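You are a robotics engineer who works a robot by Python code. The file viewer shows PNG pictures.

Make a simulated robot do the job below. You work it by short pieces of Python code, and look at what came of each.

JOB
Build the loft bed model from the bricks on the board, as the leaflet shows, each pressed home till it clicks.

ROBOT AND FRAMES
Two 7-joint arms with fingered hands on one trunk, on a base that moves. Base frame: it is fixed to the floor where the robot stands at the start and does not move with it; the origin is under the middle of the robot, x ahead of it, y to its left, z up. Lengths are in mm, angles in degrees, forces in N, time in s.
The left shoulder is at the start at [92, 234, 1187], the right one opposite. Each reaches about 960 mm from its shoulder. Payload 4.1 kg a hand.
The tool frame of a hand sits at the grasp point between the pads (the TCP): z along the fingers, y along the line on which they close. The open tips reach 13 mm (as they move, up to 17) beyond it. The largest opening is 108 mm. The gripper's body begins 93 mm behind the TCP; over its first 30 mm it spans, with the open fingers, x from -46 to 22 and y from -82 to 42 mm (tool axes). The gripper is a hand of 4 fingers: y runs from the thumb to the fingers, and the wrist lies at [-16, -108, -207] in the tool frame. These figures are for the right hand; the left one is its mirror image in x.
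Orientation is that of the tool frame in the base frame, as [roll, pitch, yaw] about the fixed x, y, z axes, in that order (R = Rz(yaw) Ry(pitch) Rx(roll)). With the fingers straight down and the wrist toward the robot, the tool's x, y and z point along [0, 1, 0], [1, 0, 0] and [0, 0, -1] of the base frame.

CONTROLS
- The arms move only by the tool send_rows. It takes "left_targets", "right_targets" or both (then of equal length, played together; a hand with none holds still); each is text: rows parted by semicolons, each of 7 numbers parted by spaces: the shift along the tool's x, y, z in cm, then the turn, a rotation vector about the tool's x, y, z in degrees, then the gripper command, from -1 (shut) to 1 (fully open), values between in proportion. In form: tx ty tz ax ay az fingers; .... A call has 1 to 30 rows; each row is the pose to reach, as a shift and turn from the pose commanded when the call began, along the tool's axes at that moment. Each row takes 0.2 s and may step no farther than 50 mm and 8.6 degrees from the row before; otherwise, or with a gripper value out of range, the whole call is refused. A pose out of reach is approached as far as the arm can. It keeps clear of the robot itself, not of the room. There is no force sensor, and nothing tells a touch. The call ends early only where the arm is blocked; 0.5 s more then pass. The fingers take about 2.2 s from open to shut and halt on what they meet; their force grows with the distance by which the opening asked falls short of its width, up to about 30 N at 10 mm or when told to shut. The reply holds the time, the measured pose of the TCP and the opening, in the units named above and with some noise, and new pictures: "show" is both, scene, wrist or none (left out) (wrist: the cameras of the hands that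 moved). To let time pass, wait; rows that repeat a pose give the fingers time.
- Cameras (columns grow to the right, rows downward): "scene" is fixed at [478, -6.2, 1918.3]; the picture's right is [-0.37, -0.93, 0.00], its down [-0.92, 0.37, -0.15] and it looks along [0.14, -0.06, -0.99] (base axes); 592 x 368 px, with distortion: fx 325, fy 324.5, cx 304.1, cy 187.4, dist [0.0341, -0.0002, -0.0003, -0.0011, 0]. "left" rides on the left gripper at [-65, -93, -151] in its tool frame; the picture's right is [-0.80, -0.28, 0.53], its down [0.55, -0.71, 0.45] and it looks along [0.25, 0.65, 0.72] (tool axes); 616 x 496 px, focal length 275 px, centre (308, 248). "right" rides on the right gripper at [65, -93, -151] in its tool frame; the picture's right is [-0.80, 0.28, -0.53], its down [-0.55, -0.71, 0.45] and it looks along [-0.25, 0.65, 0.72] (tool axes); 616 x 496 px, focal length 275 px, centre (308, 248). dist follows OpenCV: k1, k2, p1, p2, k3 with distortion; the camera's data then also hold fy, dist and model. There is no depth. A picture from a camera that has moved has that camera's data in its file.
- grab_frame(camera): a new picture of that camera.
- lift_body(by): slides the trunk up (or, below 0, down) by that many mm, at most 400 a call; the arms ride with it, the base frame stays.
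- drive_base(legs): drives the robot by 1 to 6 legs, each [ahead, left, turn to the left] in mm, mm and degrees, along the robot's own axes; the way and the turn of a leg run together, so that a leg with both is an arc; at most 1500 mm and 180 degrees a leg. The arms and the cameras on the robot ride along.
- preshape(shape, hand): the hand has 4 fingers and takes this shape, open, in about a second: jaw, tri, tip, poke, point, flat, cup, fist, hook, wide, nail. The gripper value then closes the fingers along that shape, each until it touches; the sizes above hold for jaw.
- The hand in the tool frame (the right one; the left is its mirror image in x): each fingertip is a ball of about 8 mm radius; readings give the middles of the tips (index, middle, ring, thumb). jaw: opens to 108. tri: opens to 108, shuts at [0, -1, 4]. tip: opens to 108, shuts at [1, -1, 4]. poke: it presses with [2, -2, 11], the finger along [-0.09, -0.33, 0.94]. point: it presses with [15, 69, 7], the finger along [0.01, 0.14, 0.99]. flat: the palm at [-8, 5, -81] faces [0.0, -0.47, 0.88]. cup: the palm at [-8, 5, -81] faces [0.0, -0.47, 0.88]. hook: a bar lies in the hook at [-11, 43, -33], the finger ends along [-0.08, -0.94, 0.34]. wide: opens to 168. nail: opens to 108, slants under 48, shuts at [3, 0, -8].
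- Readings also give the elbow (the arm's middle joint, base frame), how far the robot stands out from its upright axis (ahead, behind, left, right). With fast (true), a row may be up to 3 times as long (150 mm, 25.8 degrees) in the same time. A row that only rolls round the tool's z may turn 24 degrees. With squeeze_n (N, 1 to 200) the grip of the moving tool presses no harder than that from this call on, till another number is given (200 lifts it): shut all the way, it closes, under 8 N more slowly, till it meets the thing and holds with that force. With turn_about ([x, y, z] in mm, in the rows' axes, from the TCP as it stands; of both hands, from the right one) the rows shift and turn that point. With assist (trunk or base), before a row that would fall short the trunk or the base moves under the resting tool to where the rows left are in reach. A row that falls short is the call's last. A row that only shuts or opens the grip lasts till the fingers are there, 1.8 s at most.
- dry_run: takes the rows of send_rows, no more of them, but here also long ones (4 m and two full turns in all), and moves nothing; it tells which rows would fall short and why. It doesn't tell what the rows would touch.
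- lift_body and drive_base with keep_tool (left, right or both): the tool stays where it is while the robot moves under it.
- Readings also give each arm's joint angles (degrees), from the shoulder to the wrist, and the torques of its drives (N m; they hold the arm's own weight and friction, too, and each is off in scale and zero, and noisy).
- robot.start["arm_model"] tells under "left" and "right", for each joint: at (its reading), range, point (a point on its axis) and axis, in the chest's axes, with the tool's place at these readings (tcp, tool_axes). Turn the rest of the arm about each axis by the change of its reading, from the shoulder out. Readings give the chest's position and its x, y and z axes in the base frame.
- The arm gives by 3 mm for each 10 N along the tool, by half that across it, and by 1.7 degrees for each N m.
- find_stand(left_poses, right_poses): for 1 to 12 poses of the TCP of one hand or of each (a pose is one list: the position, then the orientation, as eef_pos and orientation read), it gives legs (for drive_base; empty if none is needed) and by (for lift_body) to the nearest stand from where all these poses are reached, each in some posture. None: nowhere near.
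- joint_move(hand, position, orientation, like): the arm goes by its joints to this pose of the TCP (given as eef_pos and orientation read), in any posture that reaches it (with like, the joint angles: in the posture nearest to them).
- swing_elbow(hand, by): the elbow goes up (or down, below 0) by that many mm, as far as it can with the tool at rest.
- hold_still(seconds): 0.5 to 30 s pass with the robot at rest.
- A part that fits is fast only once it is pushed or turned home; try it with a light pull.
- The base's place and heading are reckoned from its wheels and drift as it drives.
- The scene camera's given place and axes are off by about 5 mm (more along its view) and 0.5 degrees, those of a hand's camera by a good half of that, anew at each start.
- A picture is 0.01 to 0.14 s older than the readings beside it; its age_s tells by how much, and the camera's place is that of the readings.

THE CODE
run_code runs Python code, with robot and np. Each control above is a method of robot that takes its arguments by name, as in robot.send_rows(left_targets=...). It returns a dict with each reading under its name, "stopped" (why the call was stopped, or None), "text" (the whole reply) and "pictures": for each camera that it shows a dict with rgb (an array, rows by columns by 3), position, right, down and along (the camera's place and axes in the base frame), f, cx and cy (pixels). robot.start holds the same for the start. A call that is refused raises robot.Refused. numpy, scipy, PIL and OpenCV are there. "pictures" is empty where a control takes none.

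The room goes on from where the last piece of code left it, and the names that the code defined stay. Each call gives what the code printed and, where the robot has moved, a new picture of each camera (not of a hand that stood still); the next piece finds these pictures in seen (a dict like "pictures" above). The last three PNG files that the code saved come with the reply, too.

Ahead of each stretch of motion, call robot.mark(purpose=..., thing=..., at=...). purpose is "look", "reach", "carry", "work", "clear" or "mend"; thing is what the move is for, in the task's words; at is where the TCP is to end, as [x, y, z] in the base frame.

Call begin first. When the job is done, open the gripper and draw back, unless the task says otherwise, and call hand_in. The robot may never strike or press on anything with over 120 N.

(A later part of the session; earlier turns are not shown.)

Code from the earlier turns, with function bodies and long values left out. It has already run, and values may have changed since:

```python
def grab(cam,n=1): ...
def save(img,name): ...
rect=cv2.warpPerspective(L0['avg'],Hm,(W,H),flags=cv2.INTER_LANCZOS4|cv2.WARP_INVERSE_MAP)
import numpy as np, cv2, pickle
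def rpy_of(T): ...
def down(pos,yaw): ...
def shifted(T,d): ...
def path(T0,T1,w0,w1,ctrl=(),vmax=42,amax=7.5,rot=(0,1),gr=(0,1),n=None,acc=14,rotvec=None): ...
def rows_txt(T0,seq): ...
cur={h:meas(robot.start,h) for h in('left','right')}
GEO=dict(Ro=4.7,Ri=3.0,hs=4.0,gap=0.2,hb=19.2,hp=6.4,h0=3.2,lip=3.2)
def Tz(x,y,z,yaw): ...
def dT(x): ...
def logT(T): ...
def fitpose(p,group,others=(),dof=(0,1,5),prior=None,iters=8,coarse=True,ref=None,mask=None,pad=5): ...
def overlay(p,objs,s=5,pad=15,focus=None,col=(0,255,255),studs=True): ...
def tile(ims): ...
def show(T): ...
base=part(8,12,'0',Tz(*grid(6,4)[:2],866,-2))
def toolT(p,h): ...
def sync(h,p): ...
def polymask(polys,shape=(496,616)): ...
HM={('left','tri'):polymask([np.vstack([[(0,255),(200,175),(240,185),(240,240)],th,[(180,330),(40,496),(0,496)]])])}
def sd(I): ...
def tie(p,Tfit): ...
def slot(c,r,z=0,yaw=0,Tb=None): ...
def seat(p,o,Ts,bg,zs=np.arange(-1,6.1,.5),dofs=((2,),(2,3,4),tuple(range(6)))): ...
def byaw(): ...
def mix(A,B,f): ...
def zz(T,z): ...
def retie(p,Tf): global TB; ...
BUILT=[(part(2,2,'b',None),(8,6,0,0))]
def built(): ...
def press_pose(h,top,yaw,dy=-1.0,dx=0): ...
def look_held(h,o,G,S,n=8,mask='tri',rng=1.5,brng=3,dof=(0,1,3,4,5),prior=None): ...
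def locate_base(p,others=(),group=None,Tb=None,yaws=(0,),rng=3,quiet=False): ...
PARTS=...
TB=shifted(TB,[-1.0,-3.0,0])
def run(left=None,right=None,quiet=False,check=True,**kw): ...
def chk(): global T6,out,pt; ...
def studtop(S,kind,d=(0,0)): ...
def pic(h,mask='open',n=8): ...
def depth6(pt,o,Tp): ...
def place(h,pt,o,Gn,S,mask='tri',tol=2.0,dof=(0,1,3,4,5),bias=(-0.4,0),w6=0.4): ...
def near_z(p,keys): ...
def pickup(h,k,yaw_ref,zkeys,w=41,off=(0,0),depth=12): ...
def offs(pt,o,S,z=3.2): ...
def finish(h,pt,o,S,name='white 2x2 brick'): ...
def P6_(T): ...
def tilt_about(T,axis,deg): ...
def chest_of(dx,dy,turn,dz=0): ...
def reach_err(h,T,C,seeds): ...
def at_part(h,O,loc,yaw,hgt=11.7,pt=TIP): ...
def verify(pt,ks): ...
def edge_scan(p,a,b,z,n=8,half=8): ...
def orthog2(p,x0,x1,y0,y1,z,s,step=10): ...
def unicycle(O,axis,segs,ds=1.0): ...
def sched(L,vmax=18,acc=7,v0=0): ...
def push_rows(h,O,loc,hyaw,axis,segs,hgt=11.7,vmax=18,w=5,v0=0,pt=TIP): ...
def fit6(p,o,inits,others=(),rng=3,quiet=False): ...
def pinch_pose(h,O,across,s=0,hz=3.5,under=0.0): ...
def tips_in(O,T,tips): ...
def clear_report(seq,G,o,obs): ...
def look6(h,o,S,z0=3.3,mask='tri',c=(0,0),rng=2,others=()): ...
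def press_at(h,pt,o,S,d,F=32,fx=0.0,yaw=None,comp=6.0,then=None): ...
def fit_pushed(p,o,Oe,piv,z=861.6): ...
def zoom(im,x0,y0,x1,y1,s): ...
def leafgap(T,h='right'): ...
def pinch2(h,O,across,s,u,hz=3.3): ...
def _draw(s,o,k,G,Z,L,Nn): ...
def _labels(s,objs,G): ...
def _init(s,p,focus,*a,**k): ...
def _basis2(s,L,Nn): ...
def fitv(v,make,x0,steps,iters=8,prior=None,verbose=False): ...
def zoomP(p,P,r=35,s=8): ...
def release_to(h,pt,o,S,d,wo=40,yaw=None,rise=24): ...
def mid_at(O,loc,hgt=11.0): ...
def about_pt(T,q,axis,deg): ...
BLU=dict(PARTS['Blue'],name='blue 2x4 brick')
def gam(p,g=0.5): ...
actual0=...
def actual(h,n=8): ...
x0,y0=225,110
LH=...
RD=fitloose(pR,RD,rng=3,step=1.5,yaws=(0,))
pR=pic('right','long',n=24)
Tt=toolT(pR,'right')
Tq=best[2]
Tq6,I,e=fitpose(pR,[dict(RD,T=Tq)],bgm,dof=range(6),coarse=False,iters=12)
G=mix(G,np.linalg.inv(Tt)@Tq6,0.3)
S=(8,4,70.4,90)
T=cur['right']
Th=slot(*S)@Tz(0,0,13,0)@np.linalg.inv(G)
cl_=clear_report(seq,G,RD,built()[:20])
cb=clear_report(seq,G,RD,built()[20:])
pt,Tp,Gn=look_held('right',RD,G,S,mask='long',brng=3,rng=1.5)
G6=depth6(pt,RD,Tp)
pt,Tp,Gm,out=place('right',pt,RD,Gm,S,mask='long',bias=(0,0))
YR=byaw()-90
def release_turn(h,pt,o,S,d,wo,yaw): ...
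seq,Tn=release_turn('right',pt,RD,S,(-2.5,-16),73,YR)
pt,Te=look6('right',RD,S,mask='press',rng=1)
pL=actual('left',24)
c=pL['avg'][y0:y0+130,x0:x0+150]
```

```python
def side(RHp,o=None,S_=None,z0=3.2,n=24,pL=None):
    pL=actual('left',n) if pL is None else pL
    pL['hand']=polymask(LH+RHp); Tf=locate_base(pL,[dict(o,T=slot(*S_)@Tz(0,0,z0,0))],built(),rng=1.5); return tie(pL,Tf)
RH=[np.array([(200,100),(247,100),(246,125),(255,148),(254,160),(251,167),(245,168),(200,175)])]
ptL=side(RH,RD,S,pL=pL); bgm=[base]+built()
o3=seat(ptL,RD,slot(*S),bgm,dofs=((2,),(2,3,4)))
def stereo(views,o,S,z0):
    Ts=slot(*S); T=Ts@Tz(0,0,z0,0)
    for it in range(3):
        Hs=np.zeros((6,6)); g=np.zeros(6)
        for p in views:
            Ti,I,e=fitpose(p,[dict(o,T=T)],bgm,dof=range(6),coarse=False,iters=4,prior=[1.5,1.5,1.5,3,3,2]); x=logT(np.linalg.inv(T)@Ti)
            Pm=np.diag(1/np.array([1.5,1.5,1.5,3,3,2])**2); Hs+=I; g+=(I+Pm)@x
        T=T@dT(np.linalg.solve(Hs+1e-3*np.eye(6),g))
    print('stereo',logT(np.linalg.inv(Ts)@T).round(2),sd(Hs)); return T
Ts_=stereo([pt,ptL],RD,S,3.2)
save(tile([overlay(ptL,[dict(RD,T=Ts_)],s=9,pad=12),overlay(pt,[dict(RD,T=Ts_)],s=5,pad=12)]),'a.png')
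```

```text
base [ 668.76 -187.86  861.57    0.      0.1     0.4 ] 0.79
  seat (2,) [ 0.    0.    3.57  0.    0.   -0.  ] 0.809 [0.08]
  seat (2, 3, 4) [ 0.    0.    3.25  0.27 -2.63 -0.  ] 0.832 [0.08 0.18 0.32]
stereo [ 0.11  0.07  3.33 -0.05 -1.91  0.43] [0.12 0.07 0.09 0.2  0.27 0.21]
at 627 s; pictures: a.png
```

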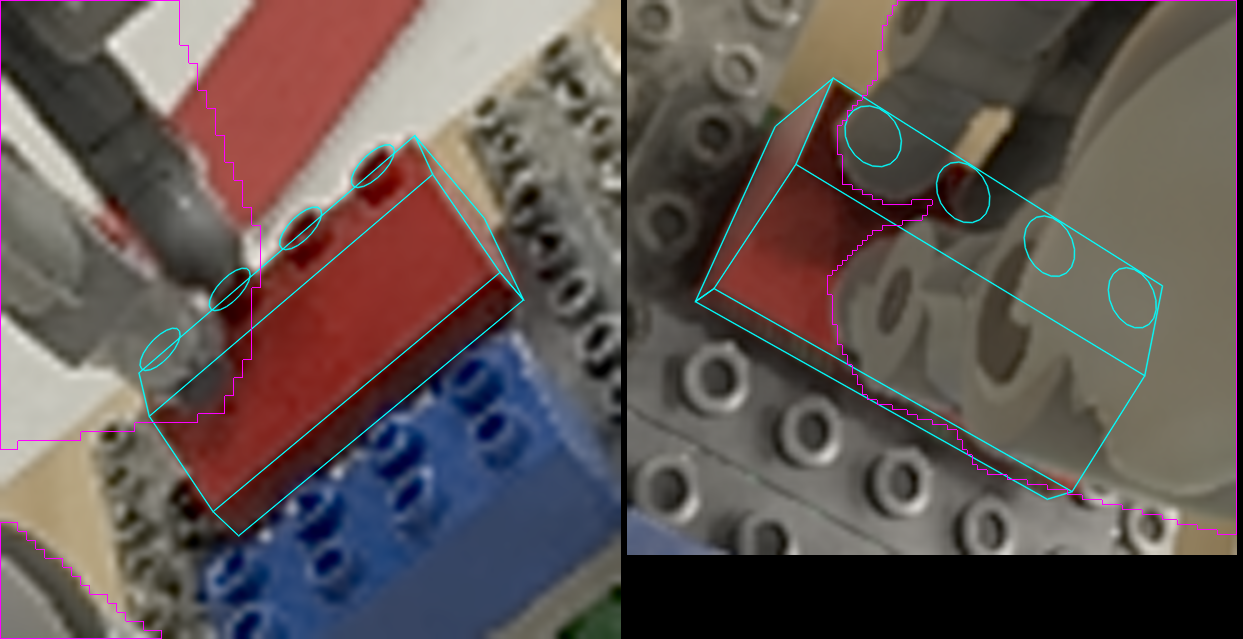

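```python
r=press_at('right',pt,RD,S,(-3.3,-16),F=40,yaw=YR,then=(-3.3,16))
p=pic('right','press'); pt=retie(p,locate_base(p,[dict(RD,T=slot(*S)@Tz(0,0,2,0))],built(),rng=3)); bgm=[base]+built()
print(tips_in(slot(*S),toolT(pt,'right'),pt['tips']))
pL=actual('left',24); c=pL['avg'][y0:y0+130,x0:x0+150]; save(np.clip(cv2.resize(c,None,fx=7,fy=7,interpolation=cv2.INTER_CUBIC),0,255).astype(np.uint8),'b.png')
o3=seat(pt,RD,slot(*S),bgm,dofs=((2,),(2,3,4)))
save(overlay(pt,[dict(RD,T=o3[1])],s=5,pad=30),'a.png')
```

```text
right t 629.2 [684.0, -208.2, 980.0] [-179.9, -0.2, 0.2] m-cmd [ 0.8 -1.3  1.3] [ 0.1 -0.2 -0.1] m-raw [-0.1 -0.3  0.6] chest z 1159.4 w 5.0 tips [[8.8, 9.5, 4.4], [-10.2, 11.0, 5.0], [1.2, -11.0, 2.8]] 
right t 630.4 [651.2, -212.8, 980.7] [-179.9, -0.2, 0.2] m-cmd [ 0.1 -1.1 -0.5] [ 0.1 -0.2 -0.1] m-raw [-0.9 -0.  -1.2] chest z 1159.5 w 4.9 tips [[8.8, 9.5, 4.4], [-9.8, 9.9, 3.5], [1.2, -11.0, 2.8]] 
base [ 668.57 -187.39  861.86    0.11    0.12    0.62] 0.54
[[-1.6, 9.5, 39.5], [-1.8, 28.1, 40.3], [19.0, 16.9, 41.1]]
  seat (2,) [ 0.    0.    1.31  0.    0.   -0.  ] 0.133 [0.4]
  seat (2, 3, 4) [ 0.    0.    4.69  0.68  9.97 -0.  ] 0.137 [0.69 0.56 1.8 ]
at 630 s; pictures: scene, right, b.png, a.png
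```

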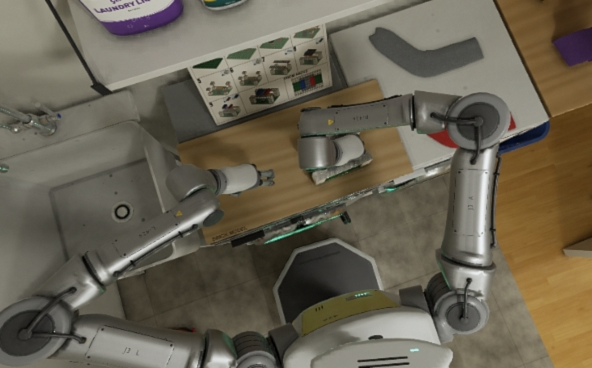

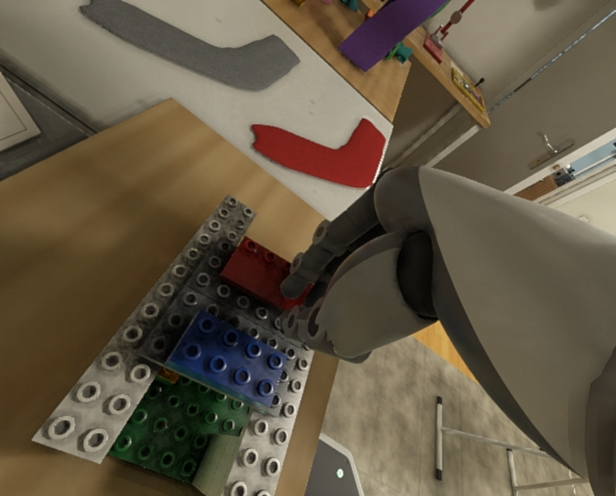

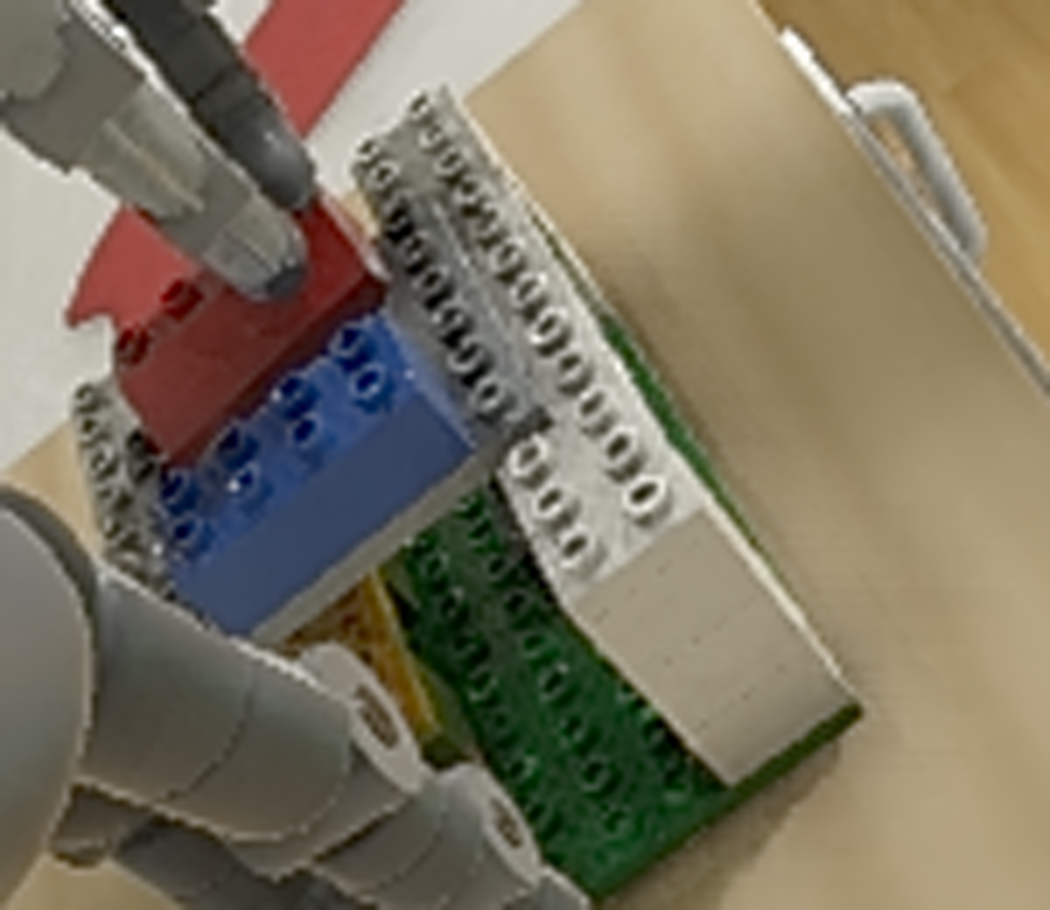

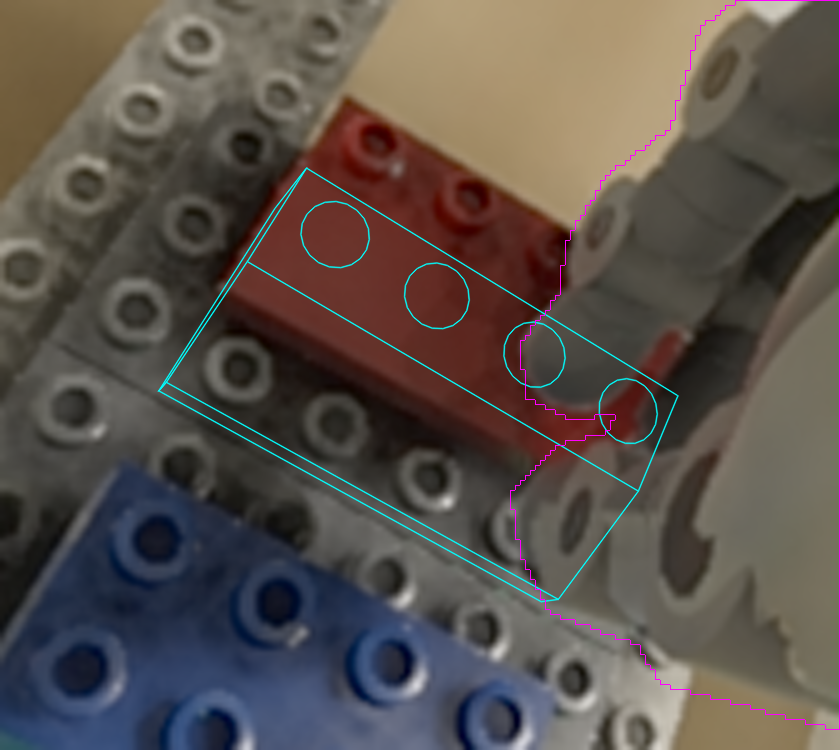

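```python
TB=TB@Tz(0,-16,0,0); base['T']=TB
pt=retie(p,locate_base(p,[dict(RD,T=slot(*S)@Tz(0,0,2,0))],built(),rng=3)); bgm=[base]+built()
print(tips_in(slot(*S),toolT(pt,'right'),pt['tips']))
o3=seat(pt,RD,slot(*S),bgm,dofs=((2,),(2,3,4)))
RH=[np.array([(200,100),(262,100),(271,132),(271,140),(270,152),(264,154),(250,147),(200,130)])]
ptL=side(RH,RD,S,z0=2,pL=pL); o3=seat(ptL,RD,slot(*S),bgm,dofs=((2,),(2,3,4)))
Ts_=stereo([pt,ptL],RD,S,2.5)
save(tile([overlay(ptL,[dict(RD,T=Ts_)],s=9,pad=12),overlay(pt,[dict(RD,T=Ts_)],s=5,pad=12)]),'a.png')
```

```text
base [ 668.87 -203.31  861.83    0.15    0.02    0.65] 0.755
[[14.4, 9.4, 39.5], [14.2, 28.0, 40.3], [35.0, 16.9, 41.1]]
  seat (2,) [ 0.    0.    0.84  0.    0.   -0.  ] 0.765 [0.06]
  seat (2, 3, 4) [ 0.    0.    0.66  2.65 -2.28 -0.  ] 0.848 [0.06 0.1  0.2 ]
base [ 671.64 -203.83  861.78    0.13    0.08    0.63] 0.771
  seat (2,) [ 0.    0.    1.38  0.    0.   -0.  ] 0.771 [0.15]
  seat (2, 3, 4) [ 0.    0.    1.57  3.53 -2.37 -0.  ] 0.831 [0.12 0.24 0.43]
stereo [ 0.11 -0.06  1.08  2.75 -1.95  0.26] [0.09 0.04 0.11 0.14 0.2  0.12]
at 630 s; pictures: a.png
```

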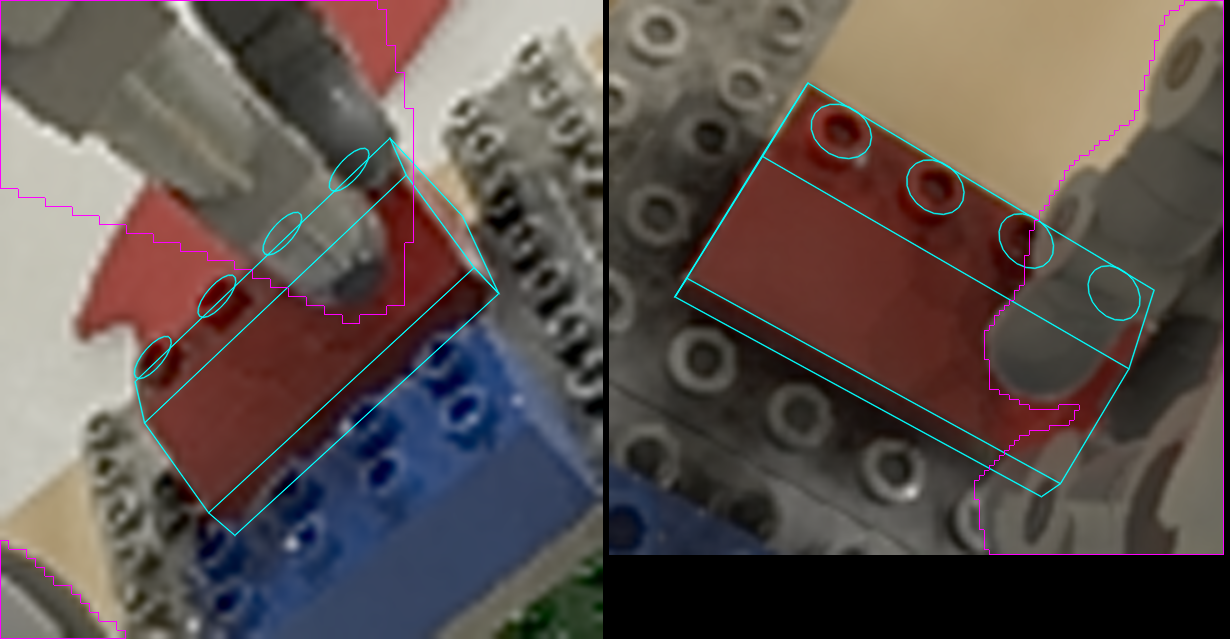

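```python
for lip in (6.4,7.2,8.0):
    GEO['lip']=lip
    Tq6,I,e=fitpose(pR,[dict(RD,T=Tq)],[],dof=(0,1,3,4,5),coarse=False,iters=10); a_=(show(Tq6),round(e,3))
    T1,I,e1=fitpose(pt,[dict(RD,T=Ts_)],bgm,dof=(2,3,4),coarse=False,iters=10); T2,I,e2=fitpose(ptL,[dict(RD,T=Ts_)],bgm,dof=(2,3,4),coarse=False,iters=10)
    print(lip,'board',a_,'\n   right',logT(np.linalg.inv(slot(*S))@T1).round(2),round(e1,3),'left',logT(np.linalg.inv(slot(*S))@T2).round(2),round(e2,3))
save(zoomP(pt,slot(*S)@[4,-24,6,1],r=40,s=12),'a.png')
```

```text
6.4 board (array([ 566.04, -257.21,  862.  ,    0.09,    0.63,   -3.02]), np.float32(0.764)) 
   right [ 0.13 -0.05  0.71  2.47 -2.95  0.23] 0.85 left [ 0.1  -0.09  1.57  3.55 -2.79  0.26] 0.836
7.2 board (array([ 566.32, -257.2 ,  862.  ,    0.25,   -0.09,   -3.15]), np.float32(0.768)) 
   right [ 0.12 -0.06  0.96  2.55 -1.5   0.27] 0.848 left [ 0.1  -0.08  1.51  3.46 -0.65  0.31] 0.834
8.0 board (array([ 566.46, -257.19,  862.  ,    0.37,   -0.2 ,   -3.23]), np.float32(0.76)) 
   right [ 0.11 -0.07  1.17  2.44 -0.33  0.3 ] 0.835 left [ 0.1  -0.08  1.36  3.11  0.64  0.33] 0.829
at 630 s; pictures: a.png
```

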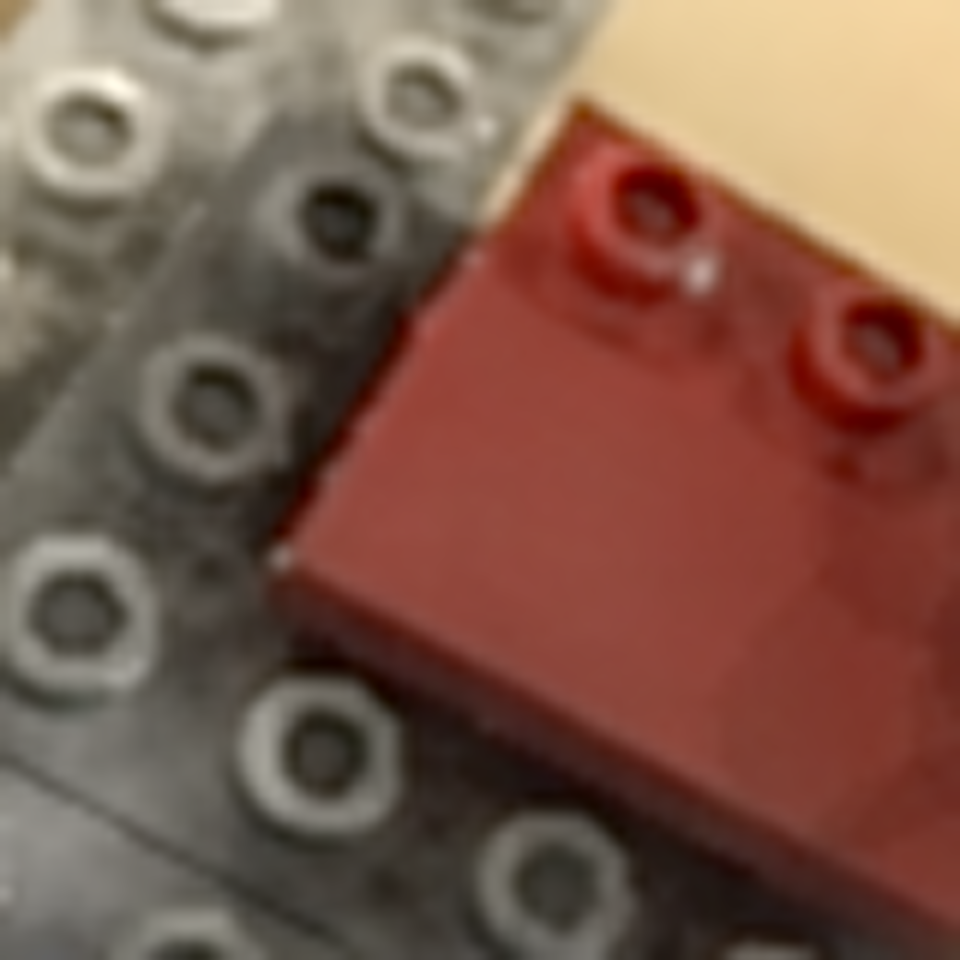

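```python
GEO['lip']=7.4; sync('right',pt); YR=byaw()-90; T=cur['right']; D=(-7.2,16)
Tn=press_pose('right',studtop(S,'s',D)+[0,0,8.5],YR,dy=10.2)
robot.mark(purpose='mend',thing='red 2x4 slope brick',at=list(Tn[:3,3]-[0,0,8.5]))
r=run(right=path(T,Tn,5,5,vmax=12,acc=7))
p=pic('right','press'); pt=retie(p,locate_base(p,[dict(RD,T=slot(*S)@Tz(0,0,1,0))],built(),rng=1.5)); bgm=[base]+built()
print(tips_in(slot(*S),toolT(pt,'right'),pt['tips']))
pL=actual('left',24); c=pL['avg'][y0:y0+130,x0:x0+150]; save(np.clip(cv2.resize(c,None,fx=7,fy=7,interpolation=cv2.INTER_CUBIC),0,255).astype(np.uint8),'b.png')
```

```text
right t 631.5 [654.3, -234.2, 980.8] [-179.9, -0.1, 0.7] m-cmd [ 1.1 -1.7  0.1] [ 0.1 -0.1  0.1] m-raw [-0.2 -0.5 -0.5] chest z 1159.5 w 4.9 tips [[8.8, 9.5, 4.4], [-9.8, 9.9, 3.5], [1.2, -11.0, 2.8]] 
base [ 670.06 -204.01  862.37    0.1    -0.04    0.62] 0.732
[[-6.8, 7.3, 38.8], [-7.2, 25.9, 39.7], [13.7, 14.9, 40.4]]
at 632 s; pictures: scene, right, b.png
```

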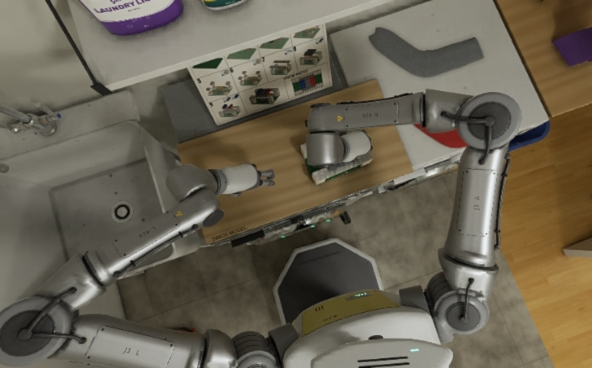

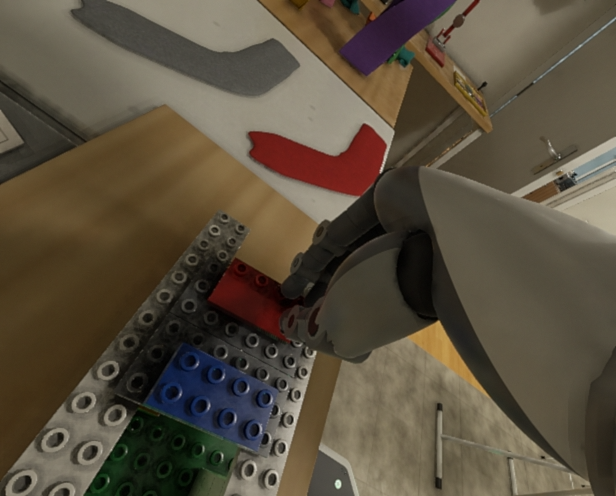

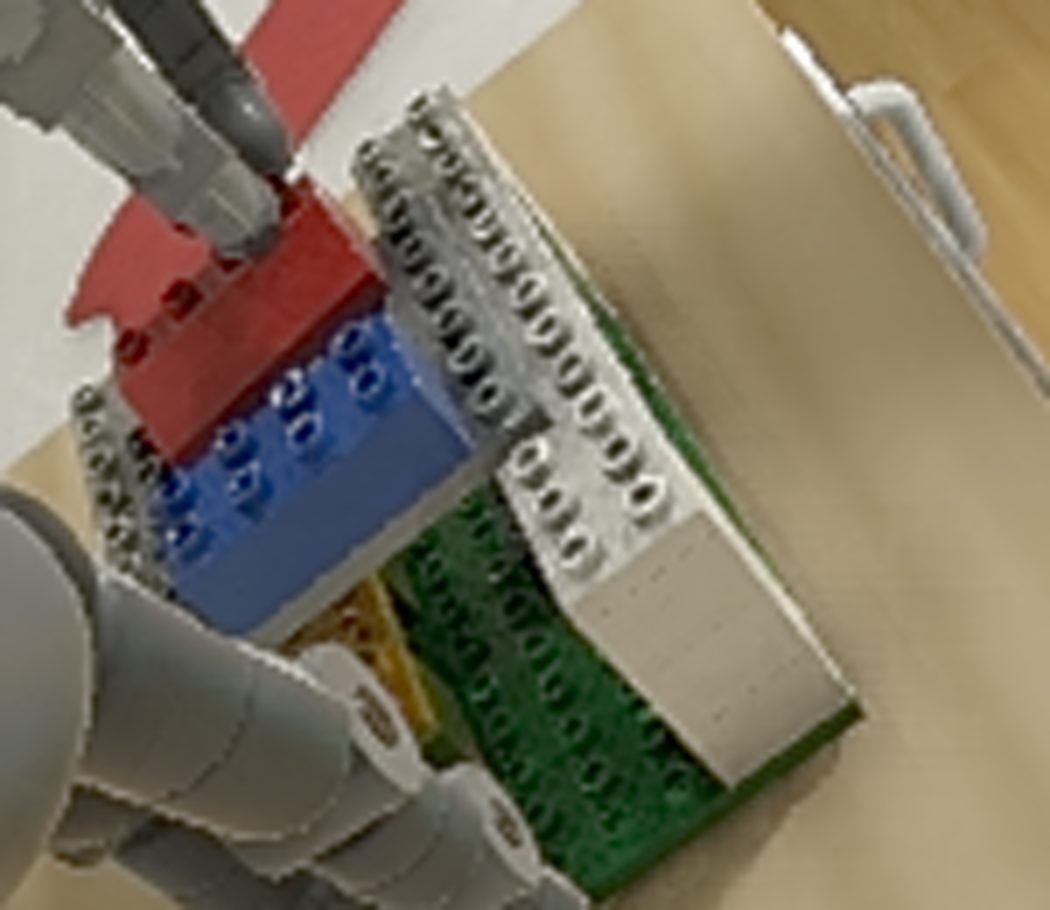

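```python
r=press_at('right',pt,RD,S,(-7.4,16),F=40,yaw=YR,comp=4.5)
p=pic('right','press'); Tf=locate_base(p,[dict(RD,T=slot(*S)@Tz(0,0,0.5,0))],built(),rng=6); pt=retie(p,Tf); bgm=[base]+built()
print(tips_in(slot(*S),toolT(pt,'right'),pt['tips']))
o3=seat(pt,RD,slot(*S),bgm,dofs=((2,),(2,3,4)))
pL=actual('left',24); c=pL['avg'][y0:y0+130,x0:x0+150]; save(np.clip(cv2.resize(c,None,fx=7,fy=7,interpolation=cv2.INTER_CUBIC),0,255).astype(np.uint8),'b.png')
save(overlay(pt,[dict(RD,T=slot(*S))],s=6,pad=30),'a.png')
```

```text
right t 634.2 [653.5, -228.5, 979.1] [180.0, 0.2, 0.5] m-cmd [-0.8  0.8  0.4] [-0.   0.2 -0.1] m-raw [-1.   1.1 -0.3] chest z 1160.0 w 4.1 tips [[9.8, 9.1, 4.8], [-9.0, 10.6, 3.9], [1.2, -11.0, 2.8]] 
base [ 669.53 -203.35  861.8     0.14   -0.07    0.59] 0.744
[[-1.3, 6.1, 37.2], [-2.8, 24.9, 38.2], [18.8, 14.7, 39.2]]
  seat (2,) [ 0.    0.   -0.67  0.    0.   -0.  ] 0.799 [0.05]
  seat (2, 3, 4) [ 0.    0.   -0.96 -0.51 -0.57 -0.  ] 0.808 [0.1  0.1  0.23]
at 634 s; pictures: scene, right, b.png, a.png
```

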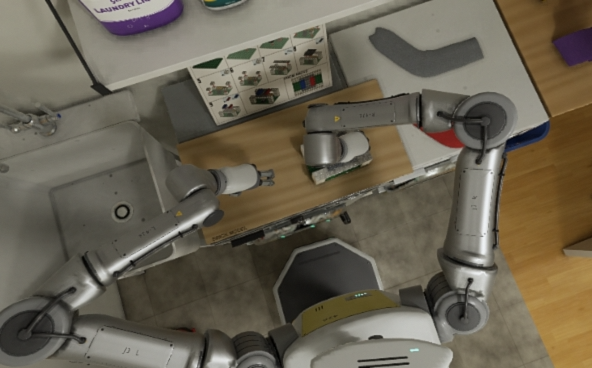

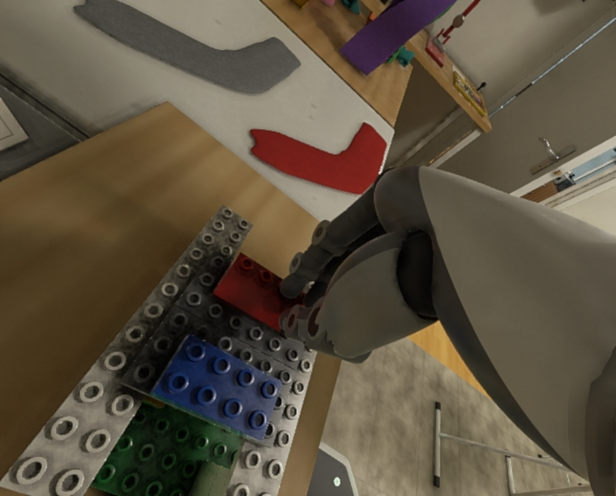

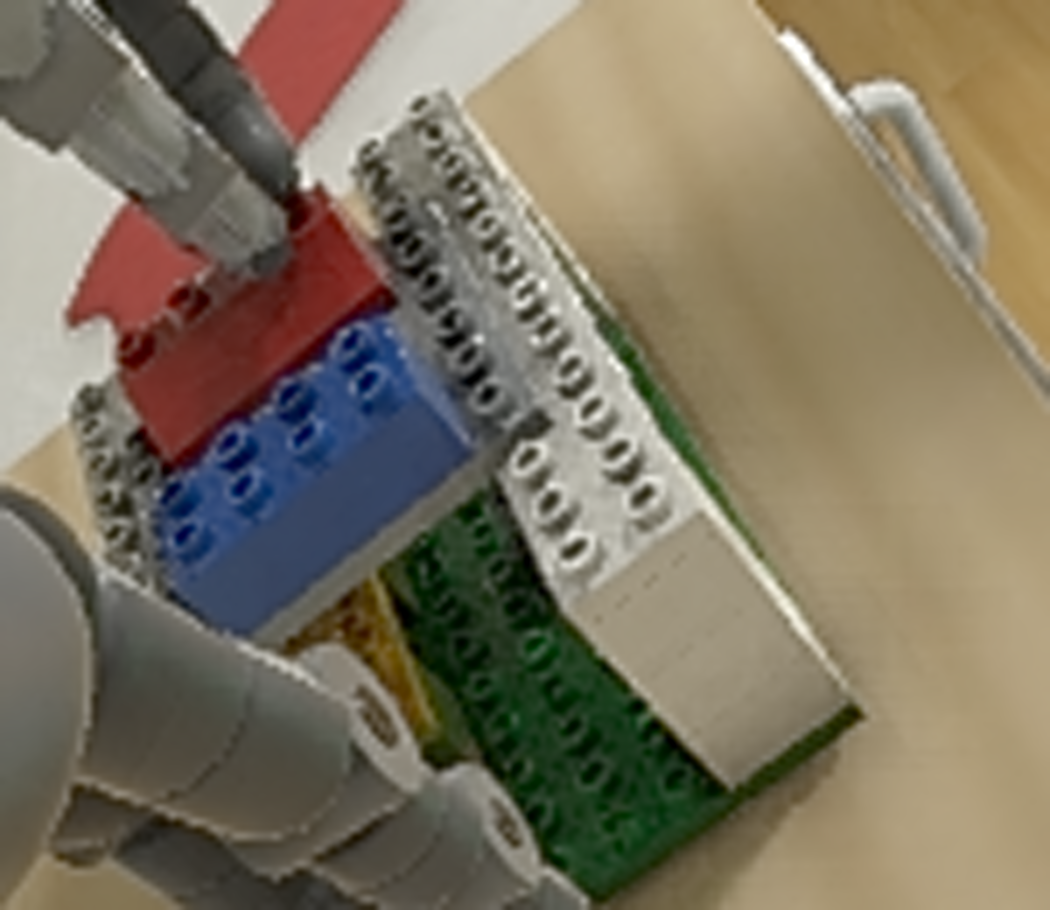

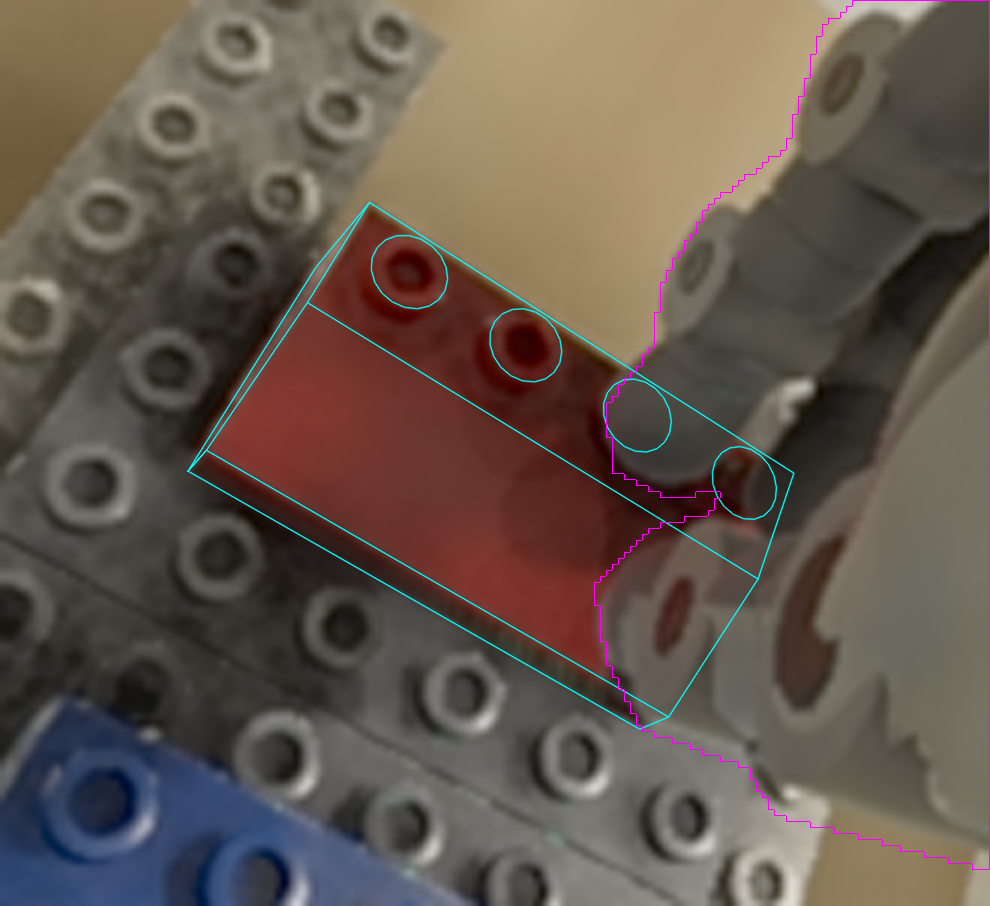

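```python
RH=[np.array([(200,100),(260,100),(269,132),(268,142),(266,151),(258,151),(246,144),(200,130)])]
ptL=side(RH,RD,S,z0=0,pL=pL); o3=seat(ptL,RD,slot(*S),bgm,dofs=((2,),(2,3,4)))
Ts_=stereo([pt,ptL],RD,S,0)
BUILT.append((RD,S))
print('right view'); verify(pt,[18,19,20]); print('left view'); verify(ptL,[19,20])
```

```text
base [ 671.64 -203.83  861.97    0.1     0.11    0.64] 0.782
  seat (2,) [ 0.    0.   -0.26  0.    0.   -0.  ] 0.802 [0.11]
  seat (2, 3, 4) [ 0.    0.   -0.36  0.24  0.18 -0.  ] 0.811 [0.11 0.23 0.38]
stereo [ 0.53 -0.07 -0.31 -0.48 -1.25  0.01] [0.08 0.04 0.09 0.15 0.21 0.12]
right view
(7.5, 4, 64, 0)  seat (2,) [ 0.    0.    0.02  0.    0.   -0.  ] 0.742 [0.05]
  seat (2, 3, 4) [ 0.    0.    0.2  -0.15  0.3  -0.  ] 0.744 [0.1  0.14 0.08]
(4.5, 4, 64, 0)  seat (2,) [ 0.    0.   -0.09  0.    0.   -0.  ] 0.71 [0.07]
  seat (2, 3, 4) [ 0.    0.   -0.02 -0.29  0.16 -0.  ] 0.71 [0.08 0.13 0.1 ]
(4, 4, 70.4, 0)  seat (2,) [ 0.    0.    0.17  0.    0.   -0.  ] 0.717 [0.05]
  seat (2, 3, 4) [ 0.    0.    0.56 -0.31  0.25 -0.  ] 0.723 [0.08 0.06 0.07]
left view
(4.5, 4, 64, 0)  seat (2,) [ 0.    0.   -0.02  0.    0.   -0.  ] 0.809 [0.07]
  seat (2, 3, 4) [ 0.    0.   -0.01 -0.17  0.1  -0.  ] 0.813 [0.1  0.17 0.11]
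(4, 4, 70.4, 0)  seat (2,) [ 0.    0.   -0.02  0.    0.   -0.  ] 0.799 [0.06]
  seat (2, 3, 4) [ 0.    0.    0.02 -0.22  0.07 -0.  ] 0.801 [0.08 0.21 0.13]
at 634 s; pictures: none, as the robot has not moved
```

```python
sync('right',pt); T=cur['right']; Tpk=down([570,-385,1020],-3)
seq=path(T,Tpk,5,108,ctrl=[T[:3,3]+[0,0,45],T[:3,3]+[-25,-70,60]],rot=(0.1,1.0),gr=(0.15,1),acc=10,vmax=34)
print(len(seq),robot.dry_run(right_targets=rows_txt(T,seq))['text'][:200])
robot.mark(purpose='clear',thing='loft bed model',at=list(Tpk[:3,3]))
r=run(right=seq,left=[(cur['left'],108)]*len(seq))
pR=actual0('right',24); pS=grab('scene',8)
c=pR['avg']; save(np.clip(cv2.resize(c[60:330,40:340],None,fx=3.6,fy=3.6,interpolation=cv2.INTER_CUBIC)*1.25,0,255).astype(np.uint8),'a.png')
```

```text
16 every row is in reach
right fingertips at the last pose, as now bent (base frame): [[581.0, -377.0, 1014.0], [581.0, -396.0, 1015.0], [561.0, -414.0, 1079.0], [559.0, -385.0, 1016.0]]
left t 638.4 [651.1, 73.7, 1005.0] [-179.9, 0.0, 0.2] m-cmd [ 1.1 -1.3  0. ] [0.1 0.  0.2] m-raw [ 1.   0.5 -0.2] chest z 1161.7 w 108.1 tips [[-9.8, 58.4, 4.0], [9.2, 61.3, 3.7], [6.2, -61.0, 1.8]] 
right t 638.4 [570.8, -387.1, 1017.9] [179.9, -0.3, 87.2] m-cmd [ 0.8 -2.1 -2.1] [ 0.3 -0.1  0.2] m-raw [-0.5  0.3 -1.4] chest z 1161.7 w 105.9 tips [[8.3, 59.1, 4.7], [-8.8, 61.2, 4.9], [-7.2, -60.9, 2.1]]
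at 638 s; pictures: scene, right, left, a.png
```

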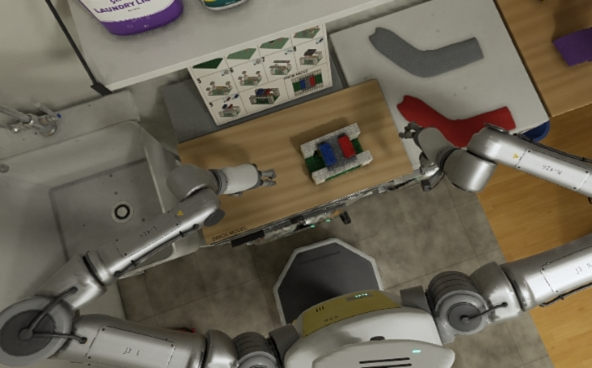

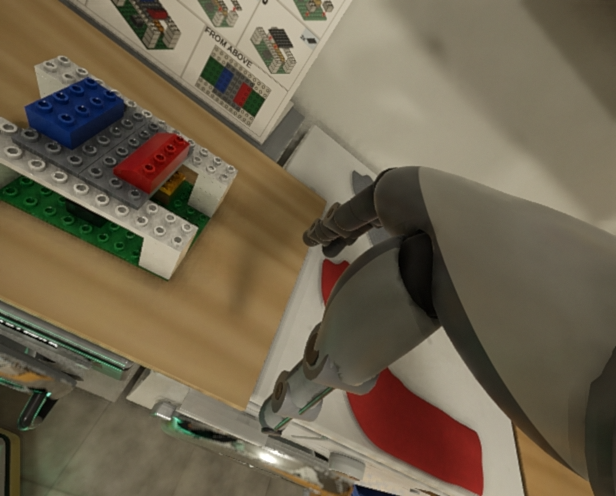

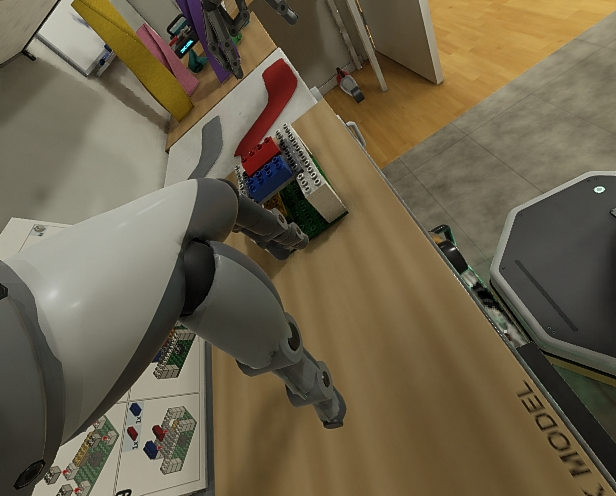

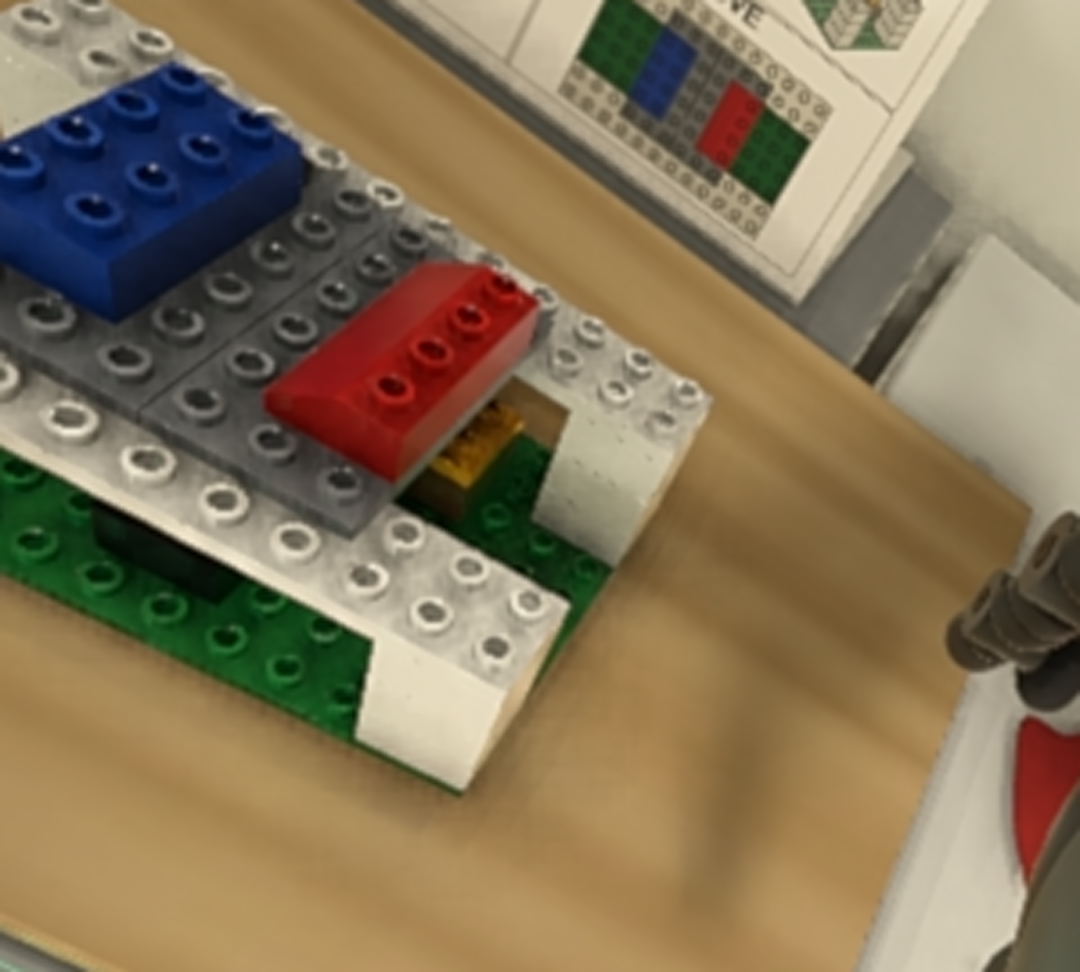

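```python
p=gam(pR,0.7); p['hand']=HM['right','open']; pt=retie(p,locate_base(p,[],built(),rng=3))
verify(pt,[21,20,19,18,17,16])
for i,(o,s) in enumerate(BUILT): print(i,o['nx'],o['ny'],o['kind'],s)
print('base now',show(TB)); print(type(rect),getattr(rect,'shape',None))
if hasattr(rect,'shape'): save(np.clip(rect,0,255).astype(np.uint8),'b.png')
save(overlay(pt,built()[16:],s=4.5,pad=15,studs=False),'a.png')
```

```text
base [ 669.58 -205.87  860.96   -0.05    0.14    0.64] 0.86
(8, 4, 70.4, 90)  seat (2,) [0.   0.   0.05 0.   0.   0.  ] 0.833 [0.06]
  seat (2, 3, 4) [ 0.    0.   -0.15  0.4   0.42 -0.  ] 0.836 [0.08 0.13 0.13]
(4, 4, 70.4, 0)  seat (2,) [ 0.    0.   -0.02  0.    0.    0.  ] 0.863 [0.02]
  seat (2, 3, 4) [ 0.    0.   -0.1  -0.14  0.3  -0.  ] 0.867 [0.03 0.08 0.06]
(4.5, 4, 64, 0)  seat (2,) [0.   0.   0.06 0.   0.   0.  ] 0.841 [0.04]
  seat (2, 3, 4) [ 0.    0.    0.28  0.35 -0.25 -0.  ] 0.844 [0.06 0.11 0.06]
(7.5, 4, 64, 0)  seat (2,) [0.   0.   0.02 0.   0.   0.  ] 0.82 [0.05]
  seat (2, 3, 4) [ 0.    0.    0.03  0.74 -0.11  0.  ] 0.824 [0.05 0.12 0.07]
(6, 1, 57.6, 0)  seat (2,) [ 0.    0.   -0.01  0.    0.    0.  ] 0.889 [0.03]
  seat (2, 3, 4) [ 0.    0.    0.27 -0.09 -1.27  0.  ] 0.895 [0.03 0.03 0.08]
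(6, 7, 57.6, 0)  seat (2,) [0.   0.   0.02 0.   0.   0.  ] 0.851 [0.03]
  seat (2, 3, 4) [ 0.    0.    0.03 -0.03 -0.24 -0.  ] 0.854 [0.03 0.02 0.09]
0 2 2 b (8, 6, 0, 0)
1 2 2 b (4, 6, 0, 0)
2 2 2 b (6, 2, 0, 0)
3 2 6 p (6, 6, 19.2, 0)
4 2 2 b (11, 7, 0, 0)
5 2 2 b (1, 7, 0, 0)
6 2 2 b (11, 1, 0, 0)
7 2 2 b (1, 1, 0, 0)
8 2 2 b (11, 7, 19.2, 0)
9 2 2 b (11, 1, 19.2, 0)
10 2 2 b (1, 7, 19.2, 0)
11 2 2 b (1, 1, 19.2, 0)
12 2 2 b (1, 7, 38.4, 0)
13 2 2 b (11, 7, 38.4, 0)
14 2 2 b (11, 1, 38.4, 0)
15 2 2 b (1, 1, 38.4, 0)
16 2 12 p (6, 7, 57.6, 0)
17 2 12 p (6, 1, 57.6, 0)
18 6 3 p (7.5, 4, 64, 0)
19 6 3 p (4.5, 4, 64, 0)
20 4 2 b (4, 4, 70.4, 0)
21 2 4 s (8, 4, 70.4, 90)
base now [ 669.58 -205.87  862.      0.      0.      0.64]
<class 'numpy.ndarray'> (1485, 2100, 3)
at 638 s; pictures: a.png
```

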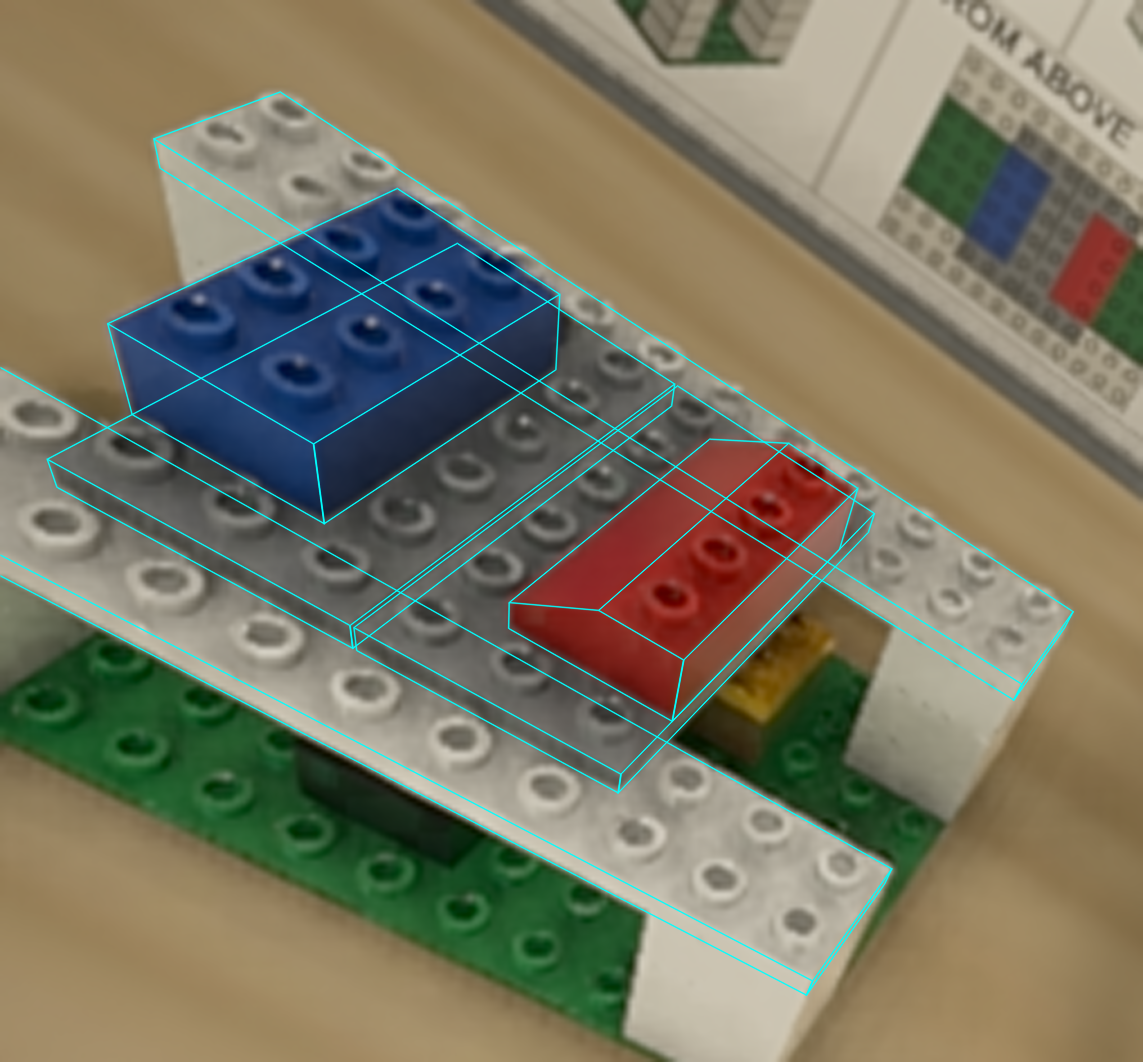

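Request:
hand_in()

```text
Handed in.
```

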